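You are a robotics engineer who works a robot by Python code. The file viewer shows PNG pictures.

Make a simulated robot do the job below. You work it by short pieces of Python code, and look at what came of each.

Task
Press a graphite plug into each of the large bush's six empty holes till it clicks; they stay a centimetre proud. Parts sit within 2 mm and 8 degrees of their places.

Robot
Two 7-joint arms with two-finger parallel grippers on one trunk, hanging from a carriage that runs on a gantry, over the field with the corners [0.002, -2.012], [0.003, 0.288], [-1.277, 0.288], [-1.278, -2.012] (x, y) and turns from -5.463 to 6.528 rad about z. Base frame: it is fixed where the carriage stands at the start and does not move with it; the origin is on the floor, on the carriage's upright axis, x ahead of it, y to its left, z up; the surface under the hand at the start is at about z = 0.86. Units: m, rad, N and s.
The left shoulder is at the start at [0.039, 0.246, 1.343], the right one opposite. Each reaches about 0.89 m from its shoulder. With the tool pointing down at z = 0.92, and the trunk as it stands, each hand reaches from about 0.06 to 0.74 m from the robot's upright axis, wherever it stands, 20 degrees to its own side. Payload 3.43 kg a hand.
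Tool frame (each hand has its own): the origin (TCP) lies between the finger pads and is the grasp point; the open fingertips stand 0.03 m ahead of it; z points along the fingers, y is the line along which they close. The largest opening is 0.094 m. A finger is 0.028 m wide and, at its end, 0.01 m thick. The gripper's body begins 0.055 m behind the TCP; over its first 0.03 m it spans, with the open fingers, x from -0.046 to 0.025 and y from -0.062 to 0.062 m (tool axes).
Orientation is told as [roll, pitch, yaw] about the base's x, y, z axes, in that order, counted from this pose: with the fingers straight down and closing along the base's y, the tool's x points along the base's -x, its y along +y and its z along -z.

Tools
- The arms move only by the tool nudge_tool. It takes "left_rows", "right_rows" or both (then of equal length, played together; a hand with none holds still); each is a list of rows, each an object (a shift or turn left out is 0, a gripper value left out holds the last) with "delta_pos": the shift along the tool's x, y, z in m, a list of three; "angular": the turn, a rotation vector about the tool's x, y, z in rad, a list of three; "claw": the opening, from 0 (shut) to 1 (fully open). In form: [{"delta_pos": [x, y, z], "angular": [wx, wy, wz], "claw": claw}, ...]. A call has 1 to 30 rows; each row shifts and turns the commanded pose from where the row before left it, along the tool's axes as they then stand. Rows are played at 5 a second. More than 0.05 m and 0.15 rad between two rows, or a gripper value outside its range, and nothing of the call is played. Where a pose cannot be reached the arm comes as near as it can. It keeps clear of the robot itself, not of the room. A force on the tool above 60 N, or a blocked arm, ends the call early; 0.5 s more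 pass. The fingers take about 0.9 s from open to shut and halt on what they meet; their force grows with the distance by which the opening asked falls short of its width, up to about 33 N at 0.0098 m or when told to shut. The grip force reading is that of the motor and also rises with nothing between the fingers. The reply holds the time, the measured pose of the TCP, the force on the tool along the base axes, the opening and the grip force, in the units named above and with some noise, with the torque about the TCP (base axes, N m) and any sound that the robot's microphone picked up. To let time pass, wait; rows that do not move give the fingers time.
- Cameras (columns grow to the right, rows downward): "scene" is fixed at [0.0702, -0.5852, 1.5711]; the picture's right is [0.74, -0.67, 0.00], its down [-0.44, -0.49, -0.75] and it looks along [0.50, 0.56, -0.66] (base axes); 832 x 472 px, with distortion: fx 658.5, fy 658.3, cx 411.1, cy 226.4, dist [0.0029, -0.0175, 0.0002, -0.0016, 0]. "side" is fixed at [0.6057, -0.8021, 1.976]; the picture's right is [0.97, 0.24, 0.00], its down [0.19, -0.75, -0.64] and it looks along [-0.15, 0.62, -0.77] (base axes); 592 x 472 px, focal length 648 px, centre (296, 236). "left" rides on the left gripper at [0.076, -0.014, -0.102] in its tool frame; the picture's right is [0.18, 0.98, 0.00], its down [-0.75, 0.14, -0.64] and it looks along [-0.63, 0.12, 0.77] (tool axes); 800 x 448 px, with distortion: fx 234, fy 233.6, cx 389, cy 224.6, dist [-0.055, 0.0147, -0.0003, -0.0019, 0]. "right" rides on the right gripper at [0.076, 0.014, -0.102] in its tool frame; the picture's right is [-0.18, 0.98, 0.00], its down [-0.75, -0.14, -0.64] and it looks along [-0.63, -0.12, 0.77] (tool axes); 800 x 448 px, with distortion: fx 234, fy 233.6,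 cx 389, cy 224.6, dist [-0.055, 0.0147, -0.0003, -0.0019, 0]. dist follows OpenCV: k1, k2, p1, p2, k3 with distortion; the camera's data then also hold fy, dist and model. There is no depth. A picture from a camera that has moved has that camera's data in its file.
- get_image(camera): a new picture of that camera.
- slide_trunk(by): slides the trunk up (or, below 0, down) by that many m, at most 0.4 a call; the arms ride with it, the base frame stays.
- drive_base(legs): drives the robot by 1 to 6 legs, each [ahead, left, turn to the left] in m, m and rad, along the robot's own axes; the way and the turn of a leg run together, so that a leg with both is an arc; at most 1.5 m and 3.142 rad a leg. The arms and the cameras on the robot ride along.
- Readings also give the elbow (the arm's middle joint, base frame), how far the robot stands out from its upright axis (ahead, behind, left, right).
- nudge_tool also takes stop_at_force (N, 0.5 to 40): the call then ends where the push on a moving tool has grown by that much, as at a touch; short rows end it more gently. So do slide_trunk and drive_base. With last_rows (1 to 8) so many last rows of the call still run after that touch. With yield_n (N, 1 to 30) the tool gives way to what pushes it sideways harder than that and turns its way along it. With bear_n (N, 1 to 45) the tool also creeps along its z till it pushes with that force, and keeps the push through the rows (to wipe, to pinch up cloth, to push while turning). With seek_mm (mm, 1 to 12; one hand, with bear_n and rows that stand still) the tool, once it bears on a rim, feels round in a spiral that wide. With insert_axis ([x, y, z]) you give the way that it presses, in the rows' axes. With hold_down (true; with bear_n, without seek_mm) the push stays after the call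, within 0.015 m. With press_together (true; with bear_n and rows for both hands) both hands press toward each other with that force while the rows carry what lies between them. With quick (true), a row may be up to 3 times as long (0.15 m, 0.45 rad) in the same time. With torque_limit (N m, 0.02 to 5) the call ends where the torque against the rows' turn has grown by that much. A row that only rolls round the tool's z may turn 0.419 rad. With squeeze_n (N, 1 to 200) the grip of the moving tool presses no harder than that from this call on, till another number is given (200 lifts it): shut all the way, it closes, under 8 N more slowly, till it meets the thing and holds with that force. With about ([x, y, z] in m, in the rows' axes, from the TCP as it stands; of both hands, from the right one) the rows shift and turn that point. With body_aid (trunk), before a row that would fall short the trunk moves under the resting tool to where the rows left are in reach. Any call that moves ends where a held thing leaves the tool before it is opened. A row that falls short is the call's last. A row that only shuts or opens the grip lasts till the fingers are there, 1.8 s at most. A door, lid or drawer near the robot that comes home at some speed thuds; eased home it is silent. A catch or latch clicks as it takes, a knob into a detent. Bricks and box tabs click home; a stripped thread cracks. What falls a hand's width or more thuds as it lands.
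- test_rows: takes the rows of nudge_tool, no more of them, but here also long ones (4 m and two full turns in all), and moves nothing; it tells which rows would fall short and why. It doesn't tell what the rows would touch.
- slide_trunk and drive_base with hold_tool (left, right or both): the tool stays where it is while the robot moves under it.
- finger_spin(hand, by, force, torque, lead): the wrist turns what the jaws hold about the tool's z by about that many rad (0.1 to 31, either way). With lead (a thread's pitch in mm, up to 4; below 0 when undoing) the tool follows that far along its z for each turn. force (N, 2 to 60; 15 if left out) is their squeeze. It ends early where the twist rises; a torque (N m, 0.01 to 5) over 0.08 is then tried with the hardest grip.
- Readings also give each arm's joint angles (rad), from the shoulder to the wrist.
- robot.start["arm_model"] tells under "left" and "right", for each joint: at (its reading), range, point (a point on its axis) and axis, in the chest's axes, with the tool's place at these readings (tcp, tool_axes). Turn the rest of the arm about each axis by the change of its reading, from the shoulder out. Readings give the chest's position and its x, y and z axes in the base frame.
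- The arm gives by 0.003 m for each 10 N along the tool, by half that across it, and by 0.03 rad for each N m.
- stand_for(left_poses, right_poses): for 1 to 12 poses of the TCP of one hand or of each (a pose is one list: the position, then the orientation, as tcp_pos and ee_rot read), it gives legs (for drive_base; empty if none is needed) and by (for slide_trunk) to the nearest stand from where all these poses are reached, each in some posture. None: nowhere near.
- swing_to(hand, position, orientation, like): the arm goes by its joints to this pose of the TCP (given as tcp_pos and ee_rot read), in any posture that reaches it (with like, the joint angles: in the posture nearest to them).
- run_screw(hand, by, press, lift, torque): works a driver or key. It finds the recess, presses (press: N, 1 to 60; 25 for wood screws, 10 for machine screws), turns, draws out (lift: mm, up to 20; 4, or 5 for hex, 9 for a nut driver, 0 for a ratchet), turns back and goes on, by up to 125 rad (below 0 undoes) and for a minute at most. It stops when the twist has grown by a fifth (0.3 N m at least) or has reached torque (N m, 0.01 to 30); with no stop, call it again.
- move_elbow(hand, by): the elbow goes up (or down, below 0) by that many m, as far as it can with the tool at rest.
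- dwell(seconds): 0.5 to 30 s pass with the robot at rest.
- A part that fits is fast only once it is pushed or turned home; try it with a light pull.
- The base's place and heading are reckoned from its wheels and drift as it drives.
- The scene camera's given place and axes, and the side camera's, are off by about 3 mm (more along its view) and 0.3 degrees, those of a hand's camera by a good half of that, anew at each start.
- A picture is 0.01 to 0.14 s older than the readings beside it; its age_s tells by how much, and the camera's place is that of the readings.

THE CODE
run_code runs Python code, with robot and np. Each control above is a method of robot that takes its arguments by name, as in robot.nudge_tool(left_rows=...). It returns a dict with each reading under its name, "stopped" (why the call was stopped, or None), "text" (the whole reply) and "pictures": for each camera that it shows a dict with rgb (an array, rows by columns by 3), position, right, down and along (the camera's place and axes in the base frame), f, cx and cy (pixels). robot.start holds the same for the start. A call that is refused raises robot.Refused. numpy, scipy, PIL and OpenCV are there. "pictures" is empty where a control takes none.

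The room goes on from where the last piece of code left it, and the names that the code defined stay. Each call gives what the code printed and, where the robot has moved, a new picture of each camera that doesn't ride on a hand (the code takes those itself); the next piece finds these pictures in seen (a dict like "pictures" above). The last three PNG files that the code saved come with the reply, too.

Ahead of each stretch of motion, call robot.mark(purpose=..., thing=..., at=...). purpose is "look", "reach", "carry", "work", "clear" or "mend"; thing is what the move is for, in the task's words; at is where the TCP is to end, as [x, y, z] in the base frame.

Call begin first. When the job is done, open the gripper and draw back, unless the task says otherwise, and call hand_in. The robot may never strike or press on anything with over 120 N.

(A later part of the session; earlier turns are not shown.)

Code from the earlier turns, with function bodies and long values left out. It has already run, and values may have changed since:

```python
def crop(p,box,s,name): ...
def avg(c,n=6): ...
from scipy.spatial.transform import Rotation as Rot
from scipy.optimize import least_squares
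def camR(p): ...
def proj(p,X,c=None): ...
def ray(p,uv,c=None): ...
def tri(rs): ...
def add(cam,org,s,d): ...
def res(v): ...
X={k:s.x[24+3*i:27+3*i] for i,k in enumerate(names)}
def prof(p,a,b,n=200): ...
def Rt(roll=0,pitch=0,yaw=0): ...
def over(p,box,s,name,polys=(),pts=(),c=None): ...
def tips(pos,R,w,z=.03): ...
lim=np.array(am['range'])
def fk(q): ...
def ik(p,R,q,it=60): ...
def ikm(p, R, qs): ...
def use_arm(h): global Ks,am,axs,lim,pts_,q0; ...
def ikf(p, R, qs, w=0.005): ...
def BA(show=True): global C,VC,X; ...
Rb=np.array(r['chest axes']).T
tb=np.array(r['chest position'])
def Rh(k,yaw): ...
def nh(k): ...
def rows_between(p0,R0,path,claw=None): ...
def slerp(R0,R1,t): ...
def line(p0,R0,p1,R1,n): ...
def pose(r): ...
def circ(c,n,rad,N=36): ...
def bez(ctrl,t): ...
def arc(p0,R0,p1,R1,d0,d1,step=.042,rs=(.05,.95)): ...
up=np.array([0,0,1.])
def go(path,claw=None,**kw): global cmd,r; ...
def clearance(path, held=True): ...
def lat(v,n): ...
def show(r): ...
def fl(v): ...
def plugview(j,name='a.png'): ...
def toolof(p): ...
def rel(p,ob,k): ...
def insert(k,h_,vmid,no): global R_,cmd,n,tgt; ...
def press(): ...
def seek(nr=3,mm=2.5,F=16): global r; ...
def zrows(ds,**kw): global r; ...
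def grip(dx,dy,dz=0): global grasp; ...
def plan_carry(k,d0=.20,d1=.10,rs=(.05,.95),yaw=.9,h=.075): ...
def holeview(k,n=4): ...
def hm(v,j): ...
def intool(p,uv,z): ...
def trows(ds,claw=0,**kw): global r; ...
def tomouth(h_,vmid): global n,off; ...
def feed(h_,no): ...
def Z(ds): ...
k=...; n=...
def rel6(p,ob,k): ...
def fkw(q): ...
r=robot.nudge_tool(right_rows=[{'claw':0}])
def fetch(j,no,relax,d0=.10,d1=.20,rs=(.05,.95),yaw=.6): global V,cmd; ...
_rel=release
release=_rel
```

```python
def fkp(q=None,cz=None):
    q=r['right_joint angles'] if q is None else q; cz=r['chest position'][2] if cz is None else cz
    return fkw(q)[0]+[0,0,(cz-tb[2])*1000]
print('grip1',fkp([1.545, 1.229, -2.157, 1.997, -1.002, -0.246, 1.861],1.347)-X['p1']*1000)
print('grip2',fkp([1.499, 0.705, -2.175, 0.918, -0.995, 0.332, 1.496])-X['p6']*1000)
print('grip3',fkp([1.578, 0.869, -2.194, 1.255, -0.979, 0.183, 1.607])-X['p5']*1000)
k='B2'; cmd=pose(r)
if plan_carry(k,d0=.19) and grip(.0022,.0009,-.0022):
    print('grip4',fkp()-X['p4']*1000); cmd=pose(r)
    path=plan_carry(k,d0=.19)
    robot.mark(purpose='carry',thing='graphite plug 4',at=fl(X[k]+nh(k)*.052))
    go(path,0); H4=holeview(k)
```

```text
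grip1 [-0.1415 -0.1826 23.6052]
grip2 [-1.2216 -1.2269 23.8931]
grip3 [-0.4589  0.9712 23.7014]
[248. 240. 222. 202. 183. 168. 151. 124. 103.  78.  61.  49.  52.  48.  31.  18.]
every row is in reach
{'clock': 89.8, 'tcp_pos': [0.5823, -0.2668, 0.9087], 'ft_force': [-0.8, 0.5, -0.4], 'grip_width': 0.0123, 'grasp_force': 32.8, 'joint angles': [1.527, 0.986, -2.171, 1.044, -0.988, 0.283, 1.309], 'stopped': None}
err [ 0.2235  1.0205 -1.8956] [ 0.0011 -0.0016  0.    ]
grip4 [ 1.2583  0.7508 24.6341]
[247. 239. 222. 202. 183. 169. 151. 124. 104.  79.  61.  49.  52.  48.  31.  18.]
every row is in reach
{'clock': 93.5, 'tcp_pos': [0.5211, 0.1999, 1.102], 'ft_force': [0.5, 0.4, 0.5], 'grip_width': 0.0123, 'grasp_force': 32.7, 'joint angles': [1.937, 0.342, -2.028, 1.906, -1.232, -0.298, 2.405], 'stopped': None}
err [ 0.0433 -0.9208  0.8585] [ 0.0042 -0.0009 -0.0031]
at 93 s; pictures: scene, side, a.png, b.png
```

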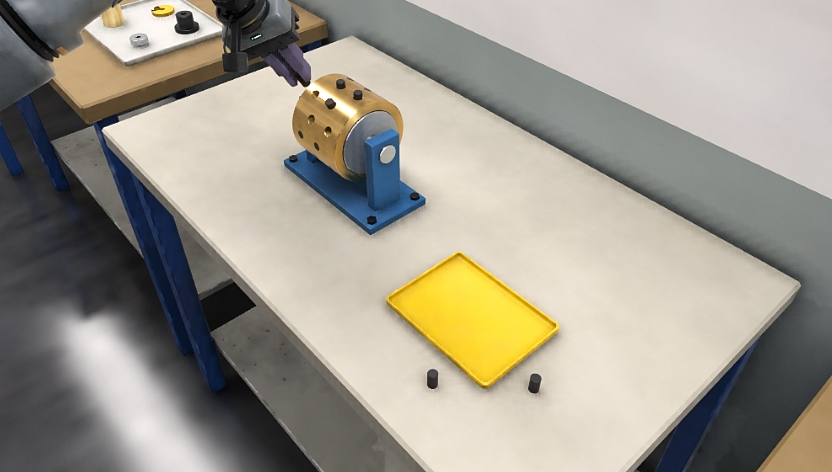

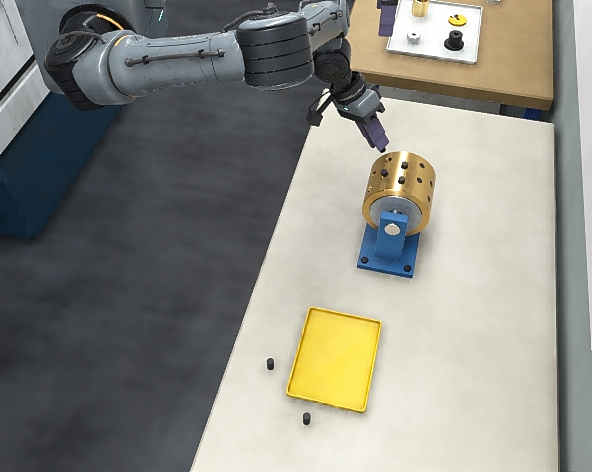

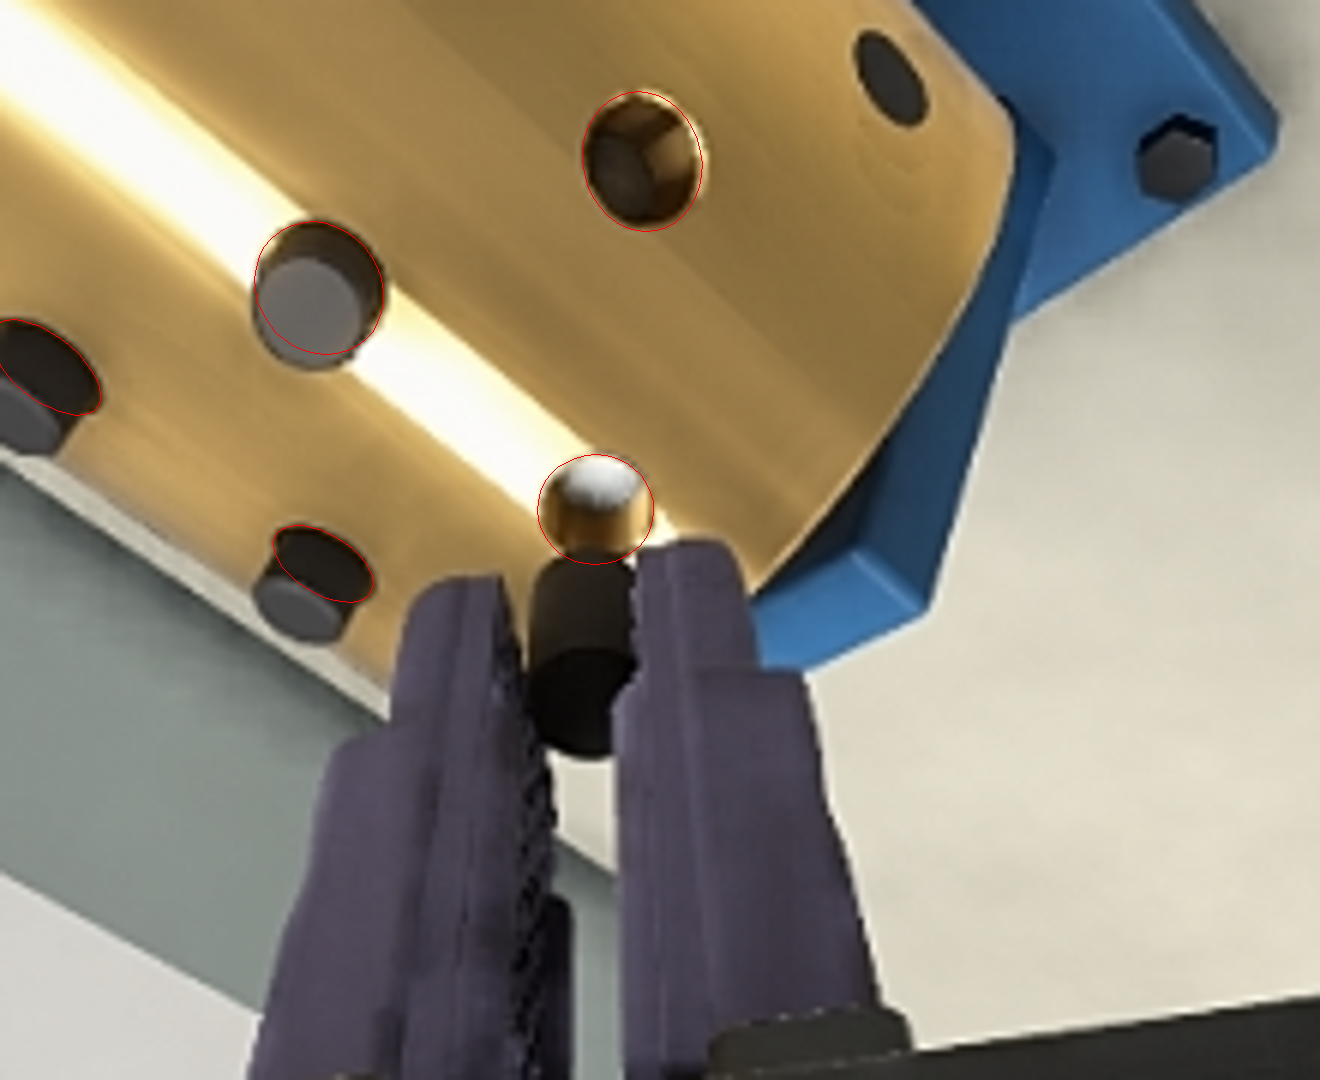

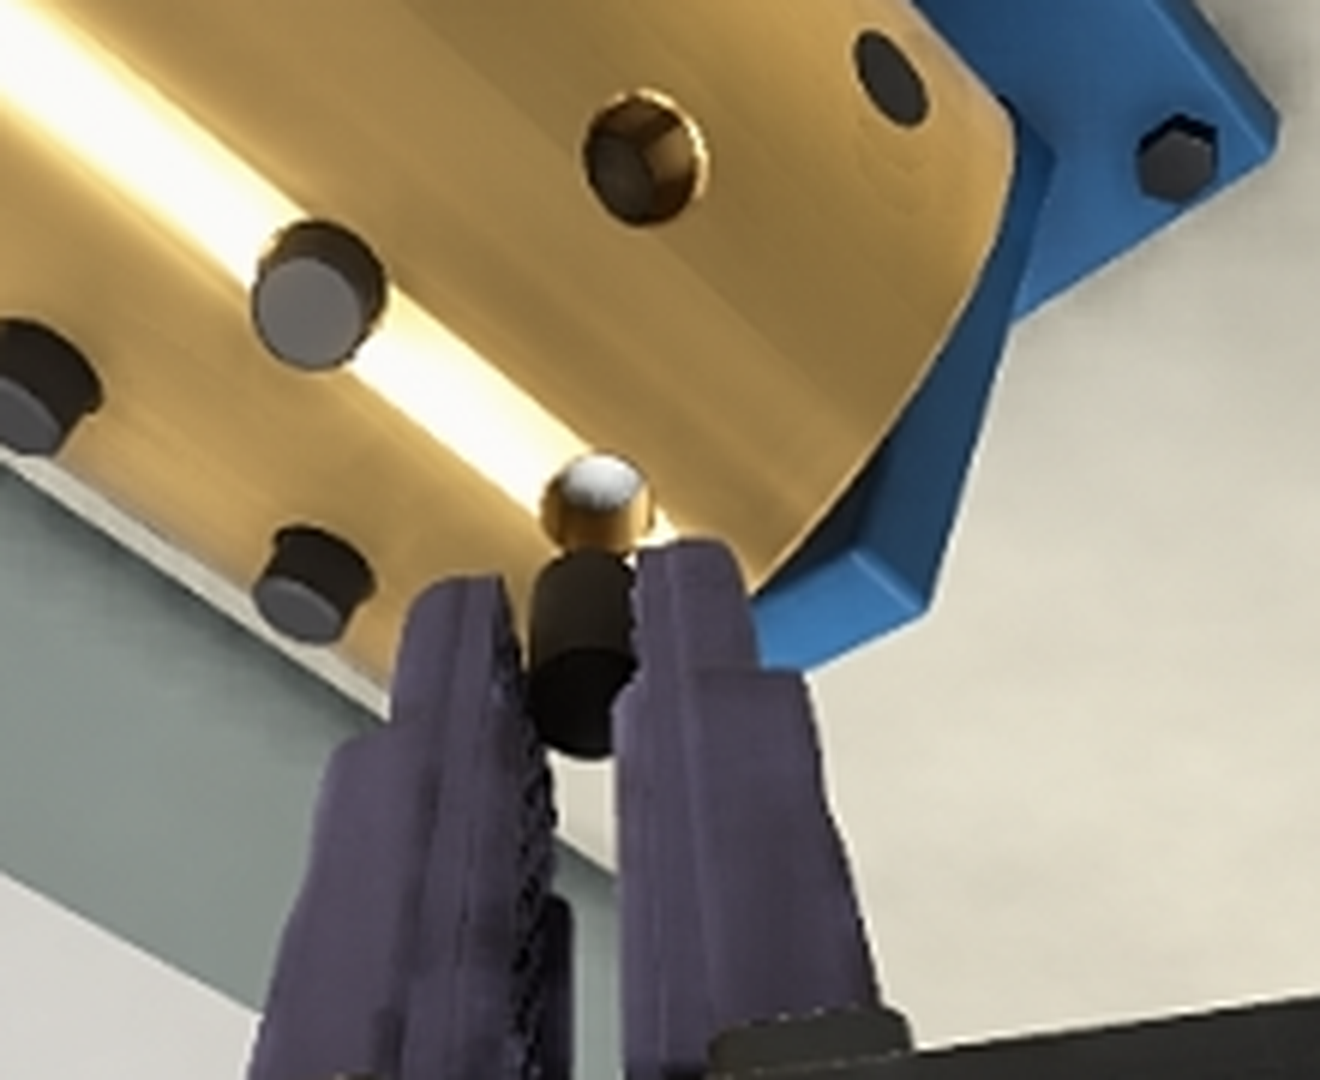

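```python
ref=np.array([-.0012,.0002])
ob=dict(A2=(646,157),B2=(598,507),Z2=(892,79),B1t=(310,314),C2t=(297,612))
h_,n_=rel(H4,ob,k); print(h_,rel6(H4,ob,k))
tomouth(h_-[0,0,.001],657.6)
Hm=holeview(k,3)
```

```text
shift [-0.4728  0.052  -0.1013] res [ 0.   1.3  0.   1.1 -0.9 -0.4 -0.1 -1.6  0.9 -0.3] tool [0.5204 0.1998 1.1017] axis err [-0.002  -0.0014 -1.    ]
[-0.0006  0.0009  0.0757] (array([-0.0005,  0.001 ,  0.0753]), array([ 0.1,  1.1,  0.1,  1.3, -0.6, -0.6, -0.3, -1.6,  0.7, -0. ]))
move [-0.3224  0.7305 23.1572]
{'clock': 94.4, 'tcp_pos': [0.5334, 0.2013, 1.0817], 'ft_force': [0.1, 0.2, -0.2], 'grip_width': 0.0123, 'grasp_force': 32.9, 'joint angles': [1.895, 0.335, -2.047, 1.855, -1.196, -0.328, 2.363], 'stopped': None}
tcp-hole 0.052 [0.8391 0.4792 0.4844] push -0.2 Ftool [-0.1  0.1  0.2]
at 94 s; pictures: scene, side, a.png, b.png
```

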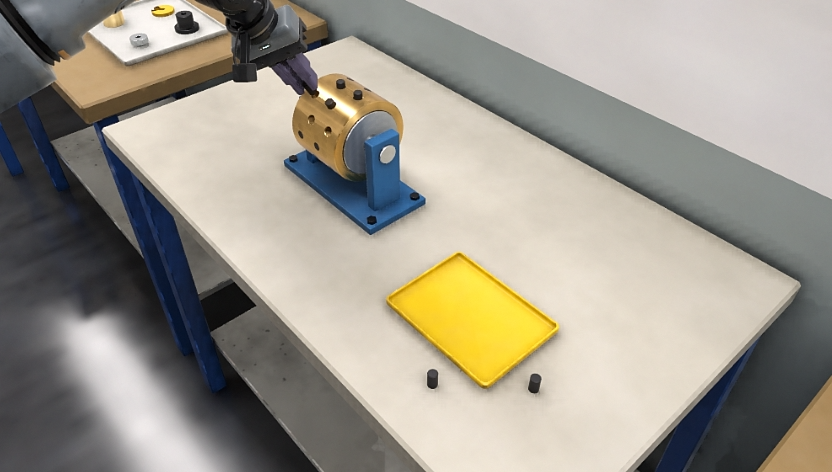

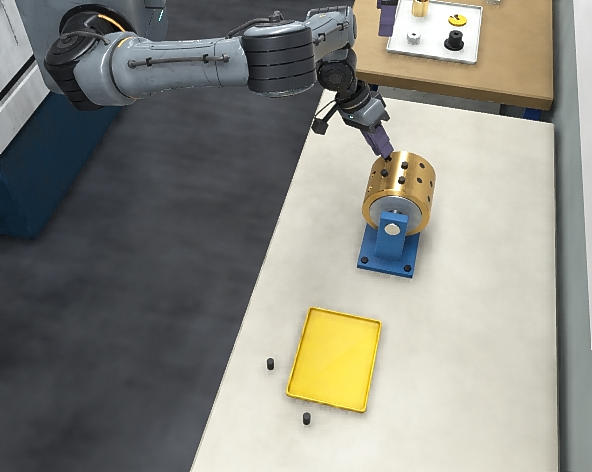

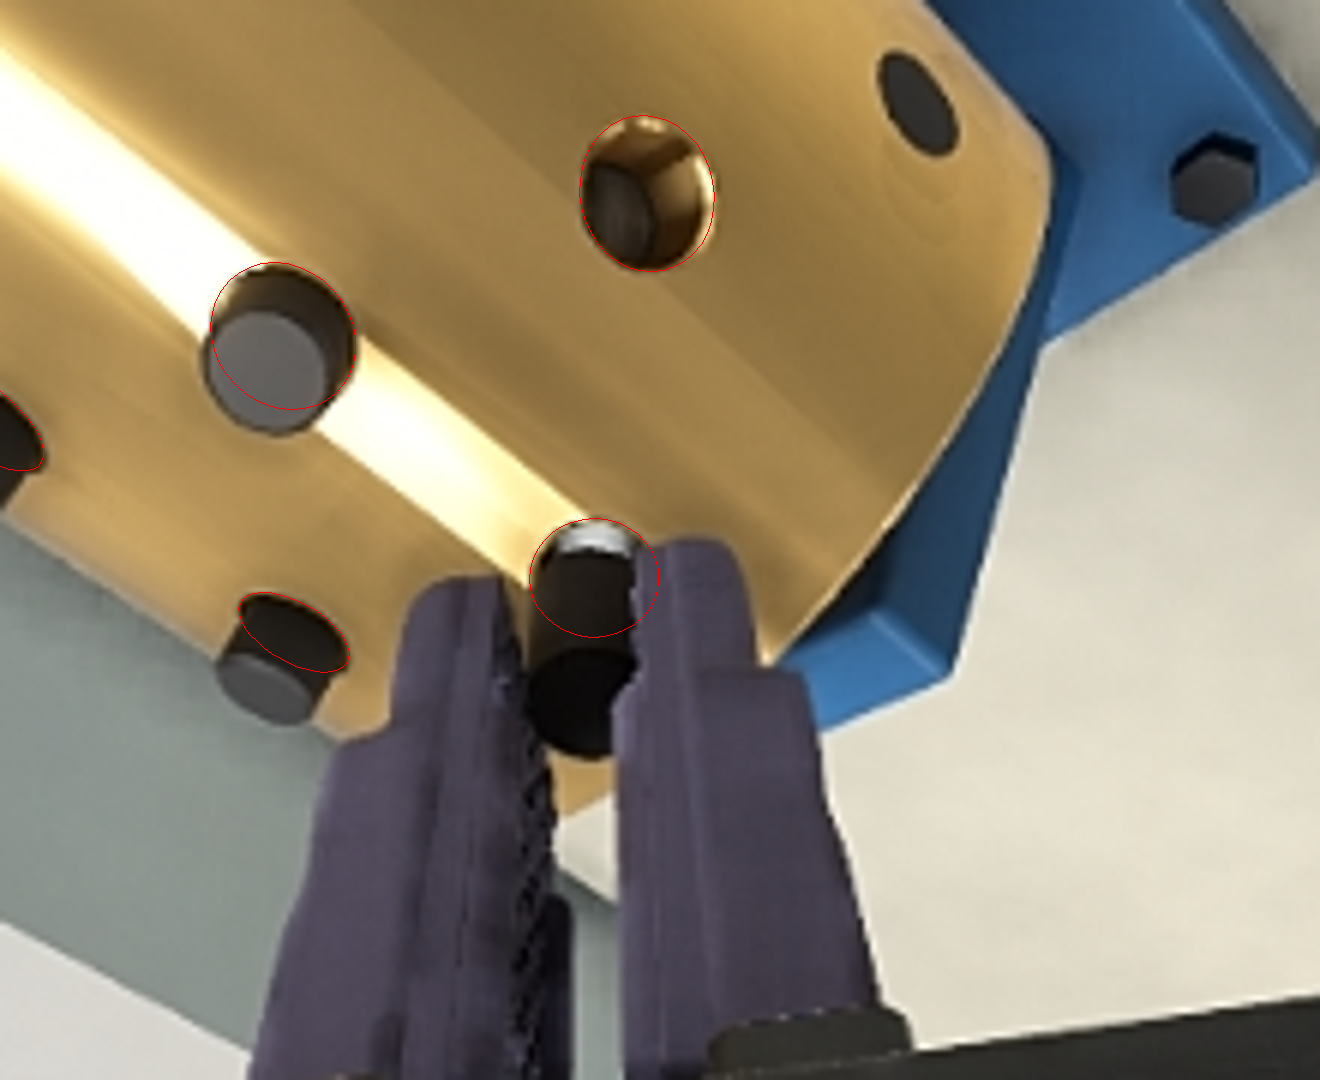

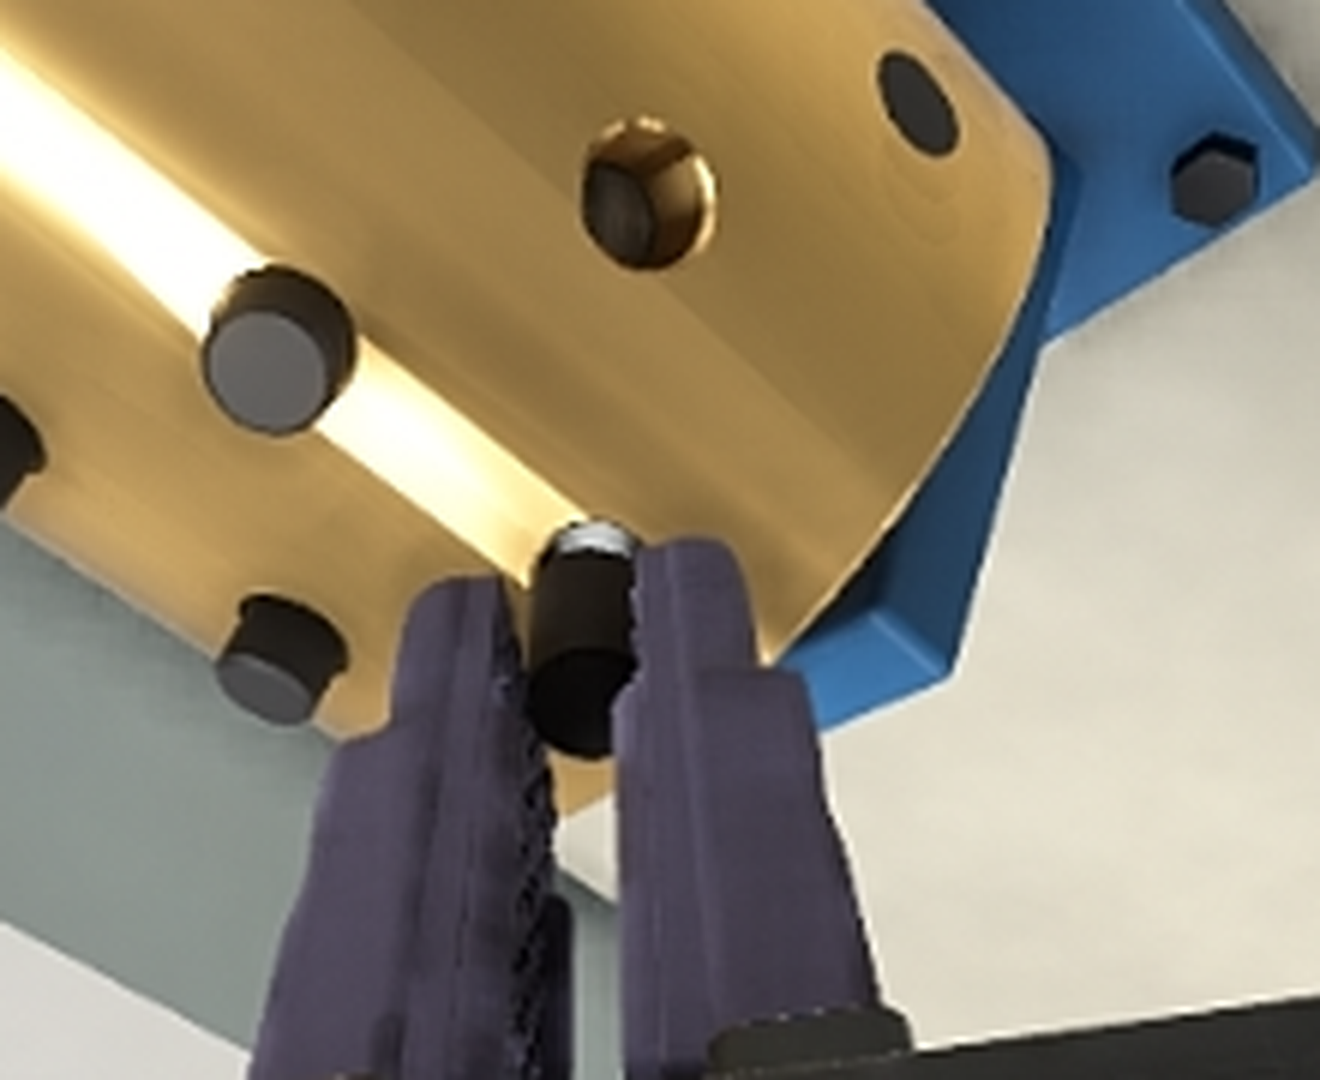

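```python
ob=dict(A2=(650,192),Z2=(919,104),B1t=(267,371),C2t=(263,690))
h_,n_=rel(Hm,ob,k); print((h_-off)*1000)
robot.mark(purpose='work',thing='graphite plug 4',at=fl(X[k]+n*.0345))
d=h_-off
if np.hypot(d[0],d[1])>.0006: trows([[d[0]*.8,d[1]*.8,.002]])
seek(F=18); print(fkp())
```

```text
shift [-0.0215  0.0598  0.2527] res [-0.9  2.   0.1 -0.9  0.4 -1.2  0.5 -0.3] tool [0.5329 0.2009 1.0821] axis err [-0.0017 -0.0016 -1.    ]
[0.7327 0.3215 0.8286]
{'clock': 94.9, 'tcp_pos': [0.5331, 0.2021, 1.08], 'ft_force': [-0.1, 0.7, -0.7], 'grip_width': 0.0123, 'grasp_force': 32.9, 'joint angles': [1.892, 0.335, -2.049, 1.854, -1.194, -0.332, 2.361], 'stopped': None}
tcp-hole 0.0507 [-0.1221  1.2792 -0.0705] push -0.6 Ftool [-0.3  0.8  0.6]
{'clock': 98.1, 'tcp_pos': [0.5423, 0.2011, 1.0648], 'ft_force': [-0.3, -0.7, 1.0], 'grip_width': 0.0123, 'grasp_force': 32.7, 'joint angles': [1.855, 0.333, -2.059, 1.81, -1.162, -0.353, 2.318], 'heard': 'snap', 'stopped': 'stopped in row 3 (right hand): it sank and bears again, or is held from two sides; the commanded pose is now the measured one'}
  >> the right tool went since the first touch: [0.0007, 0.0002, -0.0005]
  >> stopped in row 3 (right hand): it sank and bears again, or is held from two sides; the commanded pose is now the measured one
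tcp-hole 0.03290566781298456 [0.1962 0.2792 0.1133] push 1.0160254037844387
[ 543.076   201.6926 1065.6585]
at 98 s; pictures: scene, side
```

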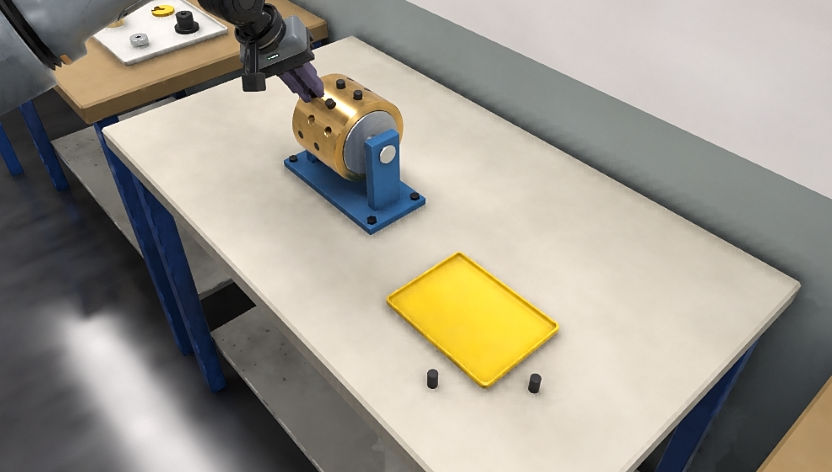

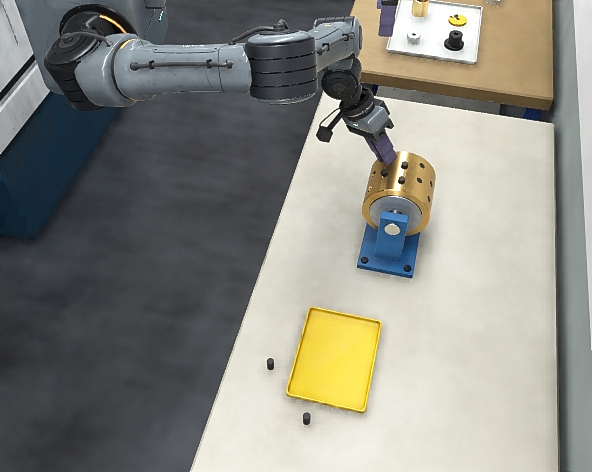

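```python
def pull(d):
    trows(Z([-d,0,0])); f=np.array(r['right_mean force'])@n; print('mean pull',f,r['right_mean force'],fkp()); return f
f=pull(.0013)
```

```text
{'clock': 98.7, 'tcp_pos': [0.5423, 0.2011, 1.0648], 'ft_force': [1.8, -0.1, -2.6], 'grip_width': 0.0123, 'grasp_force': 32.7, 'joint angles': [1.855, 0.333, -2.059, 1.81, -1.162, -0.353, 2.318], 'stopped': None}
tcp-hole 0.0329 [0.1962 0.2792 0.1133] push -3.2 Ftool [-0.1 -0.3  3.2]
mean pull -2.72604427157463 [1.07, 0.21, -2.53] [ 543.076   201.6926 1065.8585]
at 99 s; pictures: scene, side
```

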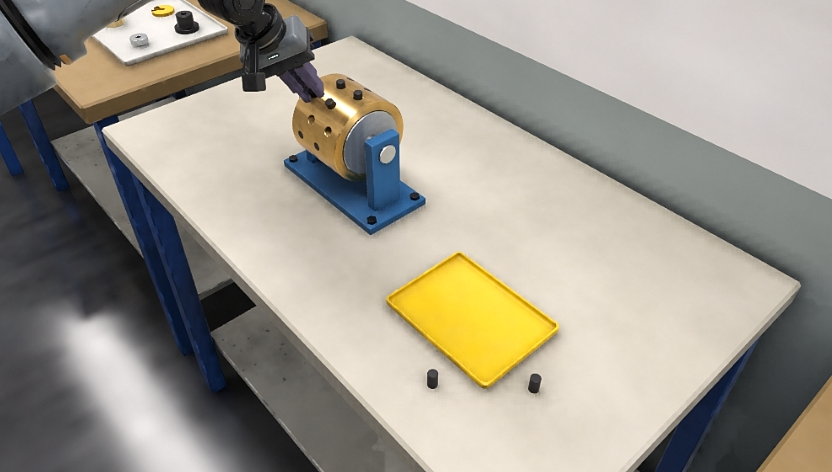

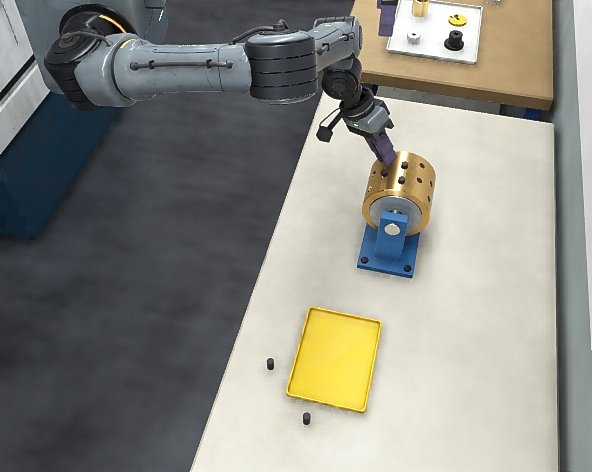

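```python
X['p3']=X['p3']+[0,0,.001]; X['p2']=X['p2']+[0,0,.001]   # aim 1 mm higher
fetch('p3',5,.0014,d0=.12,d1=.17)
X['p3']=X['p3']-[0,0,.001]; X['p2']=X['p2']-[0,0,.001]
print(fkp()-X['p3']*1000)
```

```text
[  7.  29.  42.  47.  52.  72. 104. 129. 159. 185. 205. 227. 251. 275. 297. 307. 308.]
every row is in reach
{'clock': 99.6, 'tcp_pos': [0.5424, 0.2011, 1.065], 'ft_force': [0.5, 0.0, 0.1], 'grip_width': 0.0304, 'grasp_force': 0.1, 'joint angles': [1.855, 0.333, -2.059, 1.81, -1.162, -0.353, 2.318], 'stopped': None}
{'clock': 103.4, 'tcp_pos': [0.5068, -0.3195, 0.9082], 'ft_force': [-0.1, -1.0, -0.2], 'grip_width': 0.0304, 'grasp_force': 0.1, 'joint angles': [1.569, 1.251, -2.168, 1.279, -0.991, 0.162, 1.244], 'stopped': None}
err [-0.9047  0.7332  0.2064] [-0.0011 -0.002  -0.002 ]
cam-derived [-0.2955  1.0483  3.048 ] fk [-0.0963  0.0571  1.537 ]
[-0.0963  0.0571 27.237 ]
at 103 s; pictures: scene, side, a.png, b.png
```

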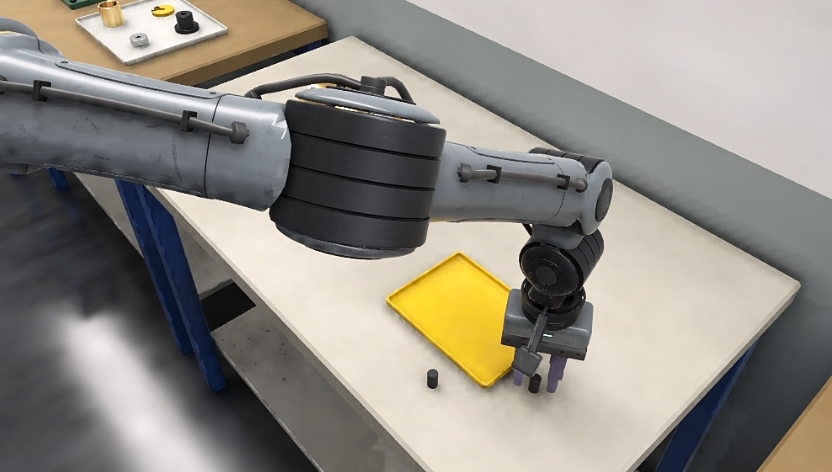

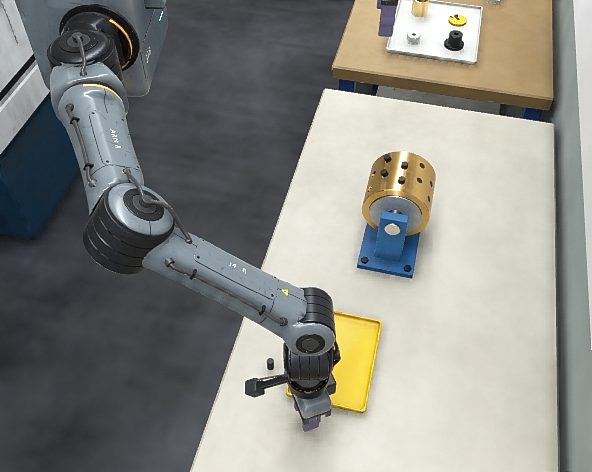

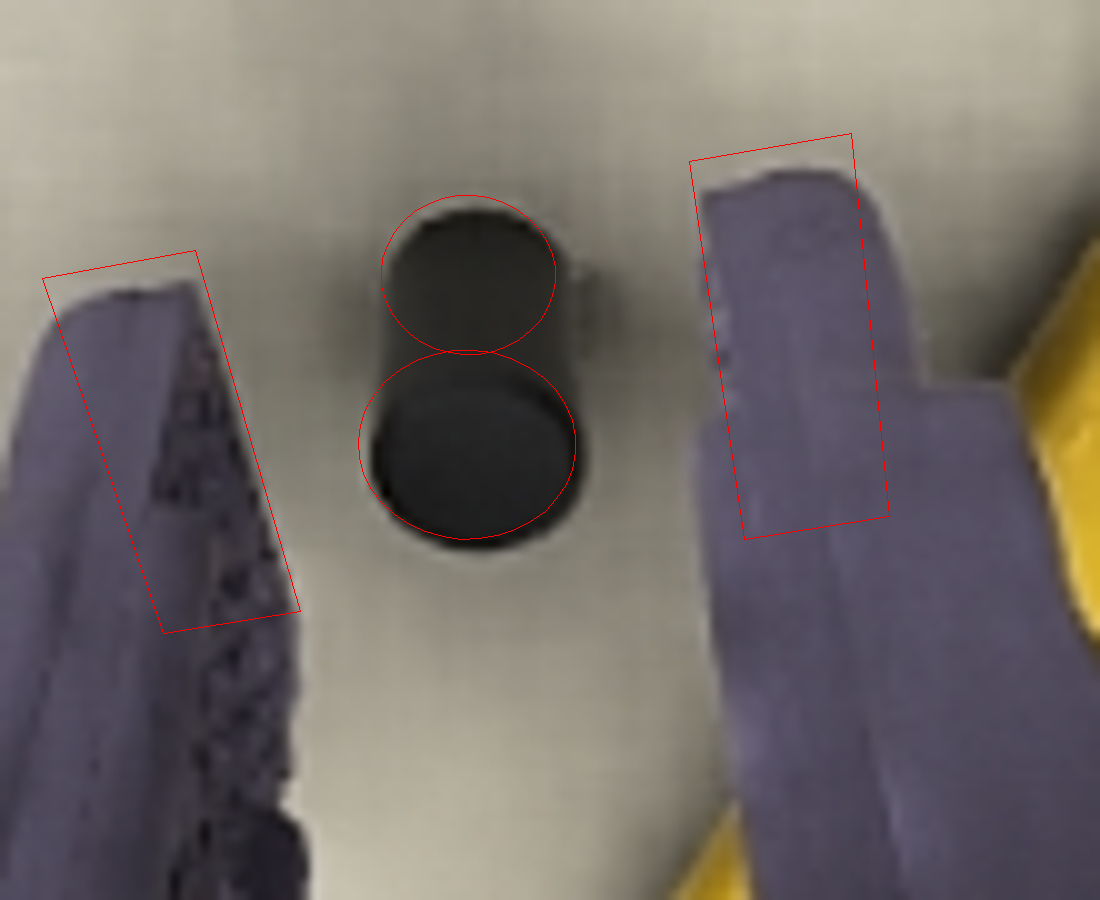

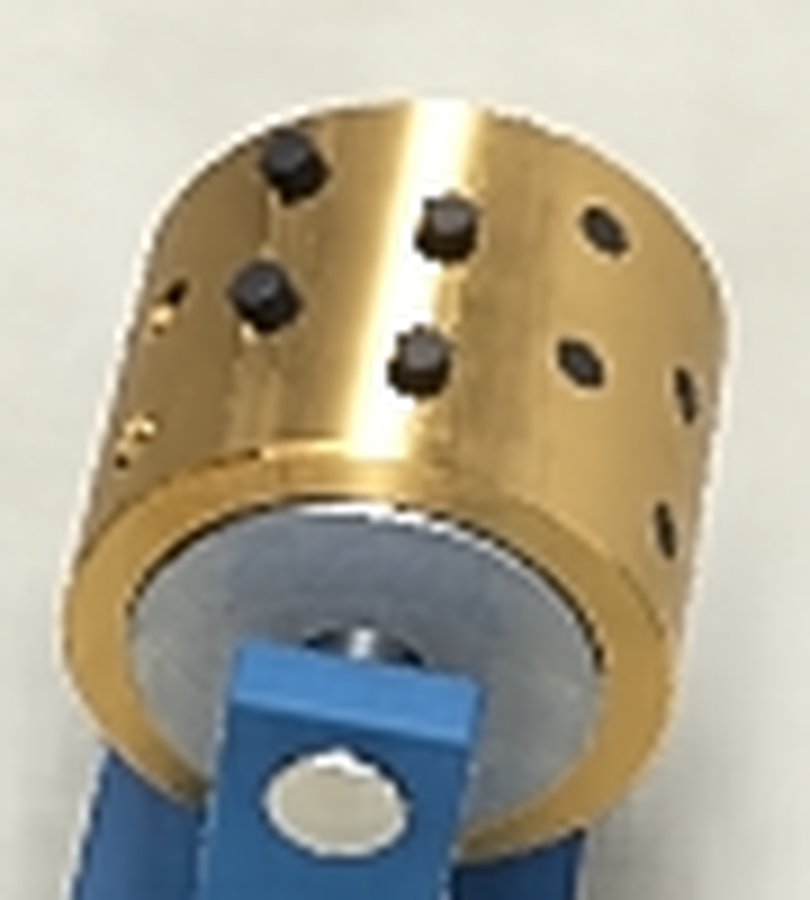

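```python
cmd=pose(r)
for kk in ['A2','A1']:
  for yaw in [.9,1.3]:
    for rs,d0,d1 in [((.05,.95),.15,.06),((.45,.97),.15,.06),((.3,.97),np.array([.03,0,.12]),.05)]:
        path=arc(*cmd,X[kk]+nh(kk)*.075,Rh(kk,yaw),up*d0 if np.ndim(d0)==0 else d0,nh(kk)*d1,rs=rs); cl=clearance(path)
        path+=line(*path[-1],X[kk]+nh(kk)*.028,Rh(kk,yaw),2)
        print(kk,yaw,rs,len(path),cl[-8:],robot.test_rows(right_rows=rows_between(*cmd,path))['text'])
```

```text
A2 0.9 (0.05, 0.95) 18 [130.  98.  70.  46.  36.  35.  28.  17.] right hand would fall short: row 13, 14, 15 (row 13: joint 5, 7 at its end (1 is at the shoulder); short by 0.031 m and 0.07 rad; another posture of the arm reaches the last pose; with body_aid the robot looks for a place from which the rows are in reach)
A2 0.9 (0.45, 0.97) 20 [109.  82.  63.  40.  37.  34.  27.  17.] right hand would fall short: row 15, 16, 17 (row 15: joint 5, 7 at its end (1 is at the shoulder); short by 0.009 m and 0.035 rad; another posture of the arm reaches the last pose; with body_aid the robot looks for a place from which the rows are in reach)
A2 0.9 (0.3, 0.97) 17 [124. 103.  69.  46.  26.  29.  26.  17.] right hand would fall short: row 13, 14 (row 13: joint 5, 7 at its end (1 is at the shoulder); short by 0.038 m and 0.122 rad; another posture of the arm reaches the last pose; with body_aid the robot looks for a place from which the rows are in reach)
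A2 1.3 (0.05, 0.95) 18 [136. 104.  75.  47.  36.  35.  28.  17.] right hand would fall short: row 14 (row 14: joint 5, 7 at its end (1 is at the shoulder); short by 0.029 m and 0.07 rad; another posture of the arm reaches the last pose; with body_aid the robot looks for a place from which the rows are in reach)
A2 1.3 (0.45, 0.97) 23 [88. 70. 48. 37. 36. 33. 26. 17.] right hand would fall short: row 19 (row 19: joint 5, 7 at its end (1 is at the shoulder); short by 0.006 m and 0.035 rad; another posture of the arm reaches the last pose; with body_aid the robot looks for a place from which the rows are in reach)
A2 1.3 (0.3, 0.97) 19 [115.  85.  59.  34.  27.  29.  26.  17.] right hand would fall short: row 16 (row 16: joint 5, 7 at its end (1 is at the shoulder); short by 0.017 m and 0.052 rad; another posture of the arm reaches the last pose; with body_aid the robot looks for a place from which the rows are in reach)
A1 0.9 (0.05, 0.95) 17 [160. 134. 103.  74.  50.  36.  28.  17.] right hand would fall short: row 12, 13, 14 (row 12: joint 5, 7 at its end (1 is at the shoulder); short by 0.011 m and 0.035 rad; another posture of the arm reaches the last pose; with body_aid the robot looks for a place from which the rows are in reach)
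A1 0.9 (0.45, 0.97) 20 [134. 107.  83.  64.  41.  34.  27.  17.] right hand would fall short: row 16, 17 (row 16: joint 5, 7 at its end (1 is at the shoulder); short by 0.032 m and 0.122 rad; another posture of the arm reaches the last pose; with body_aid the robot looks for a place from which the rows are in reach)
A1 0.9 (0.3, 0.97) 17 [141. 124.  96.  66.  44.  29.  26.  17.] right hand would fall short: row 13, 14 (row 13: joint 5, 7 at its end (1 is at the shoulder); short by 0.026 m and 0.087 rad; another posture of the arm reaches the last pose; with body_aid the robot looks for a place from which the rows are in reach)
A1 1.3 (0.05, 0.95) 17 [165. 140. 109.  80.  50.  35.  28.  17.] right hand would fall short: row 13 (row 13: joint 3, 5, 7 at its end (1 is at the shoulder); short by 0.02 m and 0.052 rad; another posture of the arm reaches the last pose; with body_aid the robot looks for a place from which the rows are in reach)
A1 1.3 (0.45, 0.97) 23 [113.  92.  75.  53.  37.  33.  25.  17.] right hand would fall short: row 19 (row 19: joint 5, 7 at its end (1 is at the shoulder); short by 0.009 m and 0.052 rad; another posture of the arm reaches the last pose; with body_aid the robot looks for a place from which the rows are in reach)
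A1 1.3 (0.3, 0.97) 19 [131. 112.  85.  62.  37.  29.  25.  17.] right hand would fall short: row 16 (row 16: joint 3, 5, 7 at its end (1 is at the shoulder); short by 0.025 m and 0.087 rad; another posture of the arm reaches the last pose; with body_aid the robot looks for a place from which the rows are in reach)
at 103 s; pictures: scene, side
```

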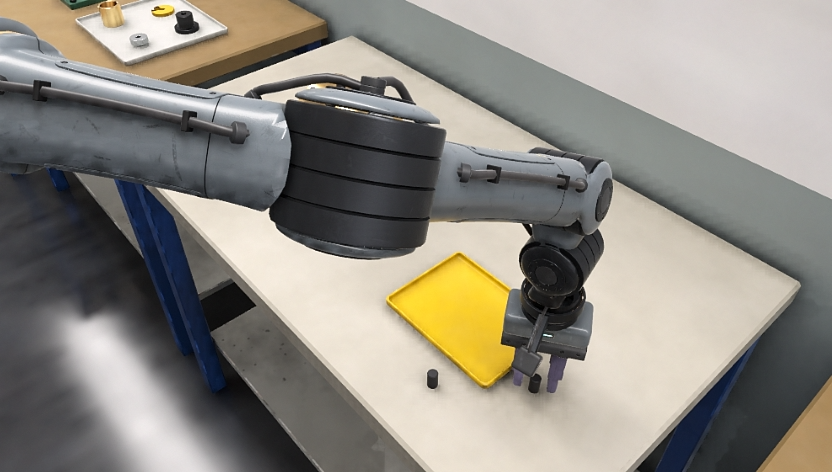

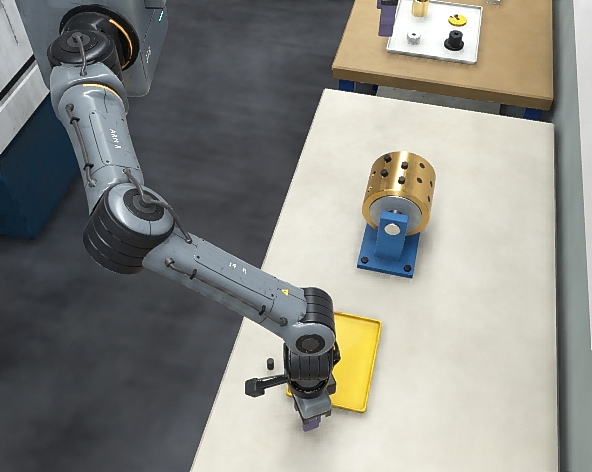

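```python
def ikfix(p,R,qs,i,val):
    f=lambda q:np.r_[fk(q)[0]-p,.3*Rot.from_matrix(fk(q)[1]@R.T).as_rotvec(),q[i]-val]
    s=least_squares(f,qs); return s.x,np.linalg.norm(s.fun)
for kk,hh_ in [('A2',.075),('A1',.075),('A1',.034)]:
    p_=Rb.T@(X[kk]+nh(kk)*hh_-tb); R_=Rb.T@Rh(kk,.9); q=np.array([.92,.72,-1.36,2.13,-1.08,-1.57,1.69])
    for q6 in [-1.55,-1.4,-1.25,-1.1,-.95,-.8,-.6]:
        q,e=ikfix(p_,R_,q,5,q6); print(kk,hh_,q.round(2),round(e,4),(Rb@fk(q)[2][3]+tb).round(2))
for kk in ['A2','A1']:
  for yaw in [1.6,1.9]:
    for rs,d0,d1 in [((.05,.95),.15,.06),((.35,.97),.15,.06)]:
        path=arc(*cmd,X[kk]+nh(kk)*.075,Rh(kk,yaw),up*d0 if np.ndim(d0)==0 else d0,nh(kk)*d1,rs=rs); cl=clearance(path)
        path+=line(*path[-1],X[kk]+nh(kk)*.028,Rh(kk,yaw),2)
        print(kk,yaw,rs,len(path),cl[-8:],robot.test_rows(right_rows=rows_between(*cmd,path))['text'])
```

```text
A2 0.075 [ 1.16  0.74 -1.78  2.2   0.   -1.55  0.93] 0.0249 [ 0.35 -0.19  1.23]
A2 0.075 [ 1.05  0.24 -1.73  1.88  3.14 -1.4  -2.21] 0.0287 [ 0.37 -0.03  1.17]
A2 0.075 [ 1.05  0.21 -1.73  1.94  3.14 -1.25 -2.21] 0.0036 [ 0.36 -0.02  1.17]
A2 0.075 [ 1.43  0.16 -1.99  2.02  4.03 -1.1  -2.83] 0.0 [0.4  0.01 1.28]
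A2 0.075 [ 1.68  0.03 -2.23  2.07  4.42 -0.95 -2.91] 0.0 [0.4  0.05 1.36]
A2 0.075 [ 1.9  -0.19 -2.45  2.11  4.75 -0.8  -2.87] 0.0 [0.37 0.11 1.43]
A2 0.075 [ 2.17 -0.62 -2.71  2.16  5.23 -0.6  -2.71] 0.0 [0.26 0.21 1.47]
A1 0.075 [ 1.25  0.84 -1.9   2.28  0.   -1.55  0.99] 0.0125 [ 0.34 -0.22  1.25]
A1 0.075 [ 1.29  0.91 -1.93  2.28  0.01 -1.41  0.98] 0.0387 [ 0.34 -0.24  1.27]
A1 0.075 [ 1.08  0.33 -1.8   2.07 -3.14 -1.25  4.13] 0.0031 [ 0.37 -0.06  1.18]
A1 0.075 [ 0.61  0.42 -1.43  2.14 -4.12 -1.1   4.76] 0.0 [ 0.28 -0.11  1.08]
A1 0.075 [ 0.26  0.32 -1.05  2.19 -4.56 -0.95  4.81] 0.0 [ 0.18 -0.09  1.03]
A1 0.075 [-0.04  0.05 -0.71  2.22 -4.95 -0.8   4.72] 0.0 [ 0.08 -0.03  1.  ]
A1 0.075 [-0.4  -0.66 -0.29  2.27 -5.66 -0.6   4.43] 0.0 [-0.04  0.16  1.09]
A1 0.034 [ 0.96  0.71 -1.39  2.11 -1.13 -1.55  1.76] 0.0 [ 0.34 -0.18  1.19]
A1 0.034 [ 1.18  0.37 -1.75  1.93 -2.49 -1.4   3.42] 0.0 [ 0.38 -0.07  1.21]
A1 0.034 [ 1.47  0.36 -2.02  2.01 -1.88 -1.25  3.06] 0.0 [ 0.41 -0.06  1.29]
A1 0.034 [ 1.7   0.2  -2.31  2.05 -1.61 -1.1   3.1 ] 0.0 [ 0.41 -0.01  1.36]
A1 0.034 [ 1.88 -0.04 -2.56  2.08 -1.36 -0.95  3.23] 0.0 [0.39 0.06 1.42]
A1 0.034 [ 2.02 -0.38 -2.8   2.11 -1.08 -0.8   3.4 ] 0.0 [0.33 0.15 1.45]
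A1 0.034 [ 2.06 -1.1  -3.29  2.15 -0.51 -0.6   3.79] 0.0 [0.16 0.29 1.39]
A2 1.6 (0.05, 0.95) 18 [139. 110.  79.  47.  36.  35.  28.  17.] every row is in reach
A2 1.6 (0.35, 0.97) 22 [99. 78. 52. 37. 36. 34. 26. 17.] every row is in reach
A2 1.9 (0.05, 0.95) 18 [136. 107.  77.  48.  36.  35.  28.  17.] every row is in reach
A2 1.9 (0.35, 0.97) 24 [88. 64. 45. 37. 36. 33. 25. 17.] every row is in reach
A1 1.6 (0.05, 0.95) 17 [171. 144. 113.  83.  50.  35.  28.  17.] right hand would fall short: row 13 (row 13: joint 3, 5 at its end (1 is at the shoulder); short by 0.019 m and 0.07 rad; another posture of the arm reaches the last pose; with body_aid the robot looks for a place from which the rows are in reach)
A1 1.6 (0.35, 0.97) 22 [124. 102.  81.  56.  39.  34.  26.  17.] right hand would fall short: row 19 (row 19: joint 3, 5 at its end (1 is at the shoulder); short by 0.01 m and 0.035 rad; another posture of the arm reaches the last pose; with body_aid the robot looks for a place from which the rows are in reach)
A1 1.9 (0.05, 0.95) 18 [159. 129. 105.  74.  47.  35.  27.  17.] right hand would fall short: row 14 (row 14: joint 3, 5 at its end (1 is at the shoulder); short by 0.024 m and 0.087 rad; another posture of the arm reaches the last pose; with body_aid the robot looks for a place from which the rows are in reach)
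A1 1.9 (0.35, 0.97) 24 [111.  92.  70.  51.  37.  33.  25.  17.] every row is in reach
at 103 s; pictures: scene, side
```

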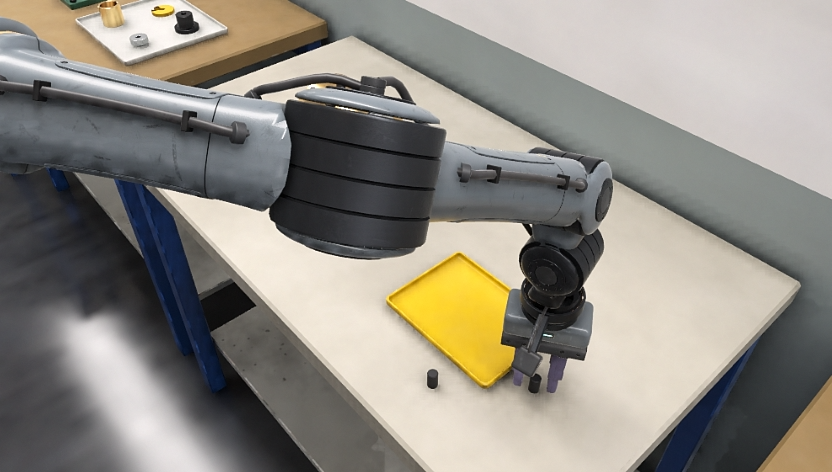

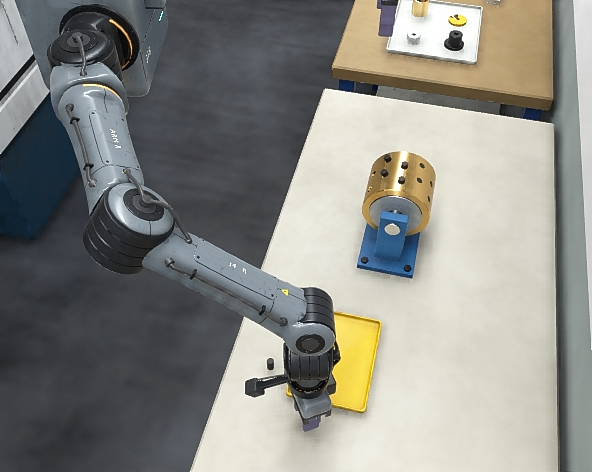

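```python
for dz in [-.25,-.15,-.08,0,.04,.08,.12]:
    o=[]
    for kk,hh_ in [('A2',.07),('A1',.07),('A1',.034)]:
        p_=Rb.T@(X[kk]+nh(kk)*hh_-tb-[0,0,dz]); R_=Rb.T@Rh(kk,1.57)
        q,m,e=ikm(p_,R_,np.array([1.9,0,-2.5,2.1,-1.36,-.95,2.5])); print(dz,kk,hh_,q.round(2),round(m,2),round(e,4))
def track(path,q,dz=0):
    out=[]
    for p,R in path:
        p_=Rb.T@(p-tb-[0,0,dz]); R_=Rb.T@R; qp=q.copy(); mid=lim.mean(1); hw=(lim[:,1]-lim[:,0])/2
        def f(q):
            x,Rc,_,_=fk(q); return np.r_[(x-p_)*1000,300*Rot.from_matrix(Rc@R_.T).as_rotvec(),(q-qp),2*np.maximum(np.abs(q-mid)-hw+.3,0)]
        s=least_squares(f,np.clip(q,lim[:,0]+1e-4,lim[:,1]-1e-4),bounds=(lim[:,0],lim[:,1])); q=s.x; out.append(np.r_[q,np.linalg.norm(s.fun[:6])])
    return np.array(out)
for dz in [0,.08]:
    path=arc(*cmd,X['A1']+nh('A1')*.07,Rh('A1',1.57 if dz==0 else .9),up*.15,nh('A1')*.06,rs=(.2,.97)); path+=line(*path[-1],X['A1']+nh('A1')*.03,path[-1][1],2)
    print(dz); print(track(path,np.array(r['right_joint angles']),dz)[::2].round(2))
```

```text
-0.25 A2 0.07 [ 2.62  0.15 -2.15  2.33 -1.28 -0.29  2.24] 0.19 0.0
-0.25 A1 0.07 [ 2.56  0.33 -2.11  2.42 -1.38 -0.36  2.18] 0.09 0.0
-0.25 A1 0.034 [ 2.52  0.33 -2.21  2.34 -1.3  -0.45  2.1 ] 0.17 0.0
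-0.15 A2 0.07 [ 2.42 -0.07 -2.3   2.33 -1.28 -0.5   2.5 ] 0.19 0.0
-0.15 A1 0.07 [ 2.37  0.1  -2.3   2.42 -1.37 -0.6   2.47] 0.09 0.0
-0.15 A1 0.034 [ 2.31  0.13 -2.38  2.32 -1.28 -0.68  2.34] 0.19 0.0
-0.08 A2 0.07 [ 2.23 -0.2  -2.42  2.26 -1.32 -0.62  2.65] 0.15 0.0
-0.08 A1 0.07 [ 2.21 -0.09 -2.46  2.35 -1.36 -0.73  2.67] 0.1 0.0
-0.08 A1 0.034 [ 2.1   0.05 -2.45  2.23 -1.35 -0.83  2.47] 0.12 0.0
0 A2 0.07 [ 1.95 -0.26 -2.52  2.11 -1.42 -0.76  2.75] 0.05 0.0
0 A1 0.07 [ 1.93 -0.17 -2.57  2.19 -1.47 -0.87  2.8 ] -0.0 0.0
0 A1 0.034 [ 1.85  0.01 -2.51  2.08 -1.41 -0.98  2.53] 0.06 0.0
0.04 A2 0.07 [ 1.81 -0.26 -2.56  2.01 -1.46 -0.83  2.75] 0.01 0.0
0.04 A1 0.07 [ 1.8  -0.17 -2.61  2.09 -1.51 -0.93  2.82] -0.04 0.0
0.04 A1 0.034 [ 1.72  0.03 -2.51  1.98 -1.41 -1.06  2.49] 0.05 0.0
0.08 A2 0.07 [ 1.68 -0.24 -2.58  1.9  -1.48 -0.91  2.72] -0.01 0.0
0.08 A1 0.07 [ 1.66 -0.15 -2.62  1.98 -1.53 -1.01  2.79] -0.06 0.0
0.08 A1 0.034 [ 1.58  0.09 -2.48  1.87 -1.38 -1.16  2.38] 0.09 0.0
0.12 A2 0.07 [ 1.54 -0.2  -2.58  1.78 -1.48 -1.    2.65] -0.01 0.0
0.12 A1 0.07 [ 1.54 -0.11 -2.62  1.86 -1.52 -1.09  2.71] -0.05 0.0
0.12 A1 0.034 [ 1.38  0.4  -2.27  1.84 -0.77 -1.4   1.49] 0.29 0.0
0
[[ 1.6   1.27 -2.16  1.31 -1.02  0.15  1.24  0.  ]
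 [ 1.74  1.34 -2.12  1.49 -1.19  0.07  1.32  0.  ]
 [ 1.88  1.39 -2.14  1.81 -1.23 -0.12  1.46  0.  ]
 [ 1.94  1.37 -2.18  2.1  -1.22 -0.36  1.58  0.  ]
 [ 1.96  1.19 -2.24  2.29 -1.21 -0.61  1.76  0.  ]
 [ 1.95  0.81 -2.32  2.38 -1.29 -0.82  2.12  0.01]
 [ 1.98  0.19 -2.49  2.36 -1.43 -0.88  2.66  0.02]
 [ 1.96 -0.18 -2.57  2.24 -1.47 -0.85  2.83  4.42]
 [ 1.9  -0.1  -2.57  2.13 -1.41 -0.92  2.67  0.01]]
0.08
[[ 1.37  1.14 -2.17  1.15 -0.81  0.21  1.29  0.  ]
 [ 1.53  1.25 -2.13  1.39 -0.97  0.09  1.35  0.  ]
 [ 1.61  1.36 -2.09  1.76 -0.98 -0.18  1.49  0.  ]
 [ 1.61  1.37 -2.08  2.04 -0.9  -0.48  1.62  0.  ]
 [ 1.56  1.24 -2.09  2.21 -0.83 -0.82  1.76  0.  ]
 [ 1.43  0.97 -2.02  2.26 -0.96 -1.17  2.02  0.01]
 [ 1.05  0.78 -1.68  2.17 -1.04 -1.54  1.92  0.  ]
 [ 1.13  0.62 -1.8   2.04 -1.05 -1.58  2.01  0.  ]
 [ 1.37  0.5  -2.11  1.92 -0.93 -1.42  2.15  0.01]]
at 103 s; pictures: none, as the robot has not moved
```

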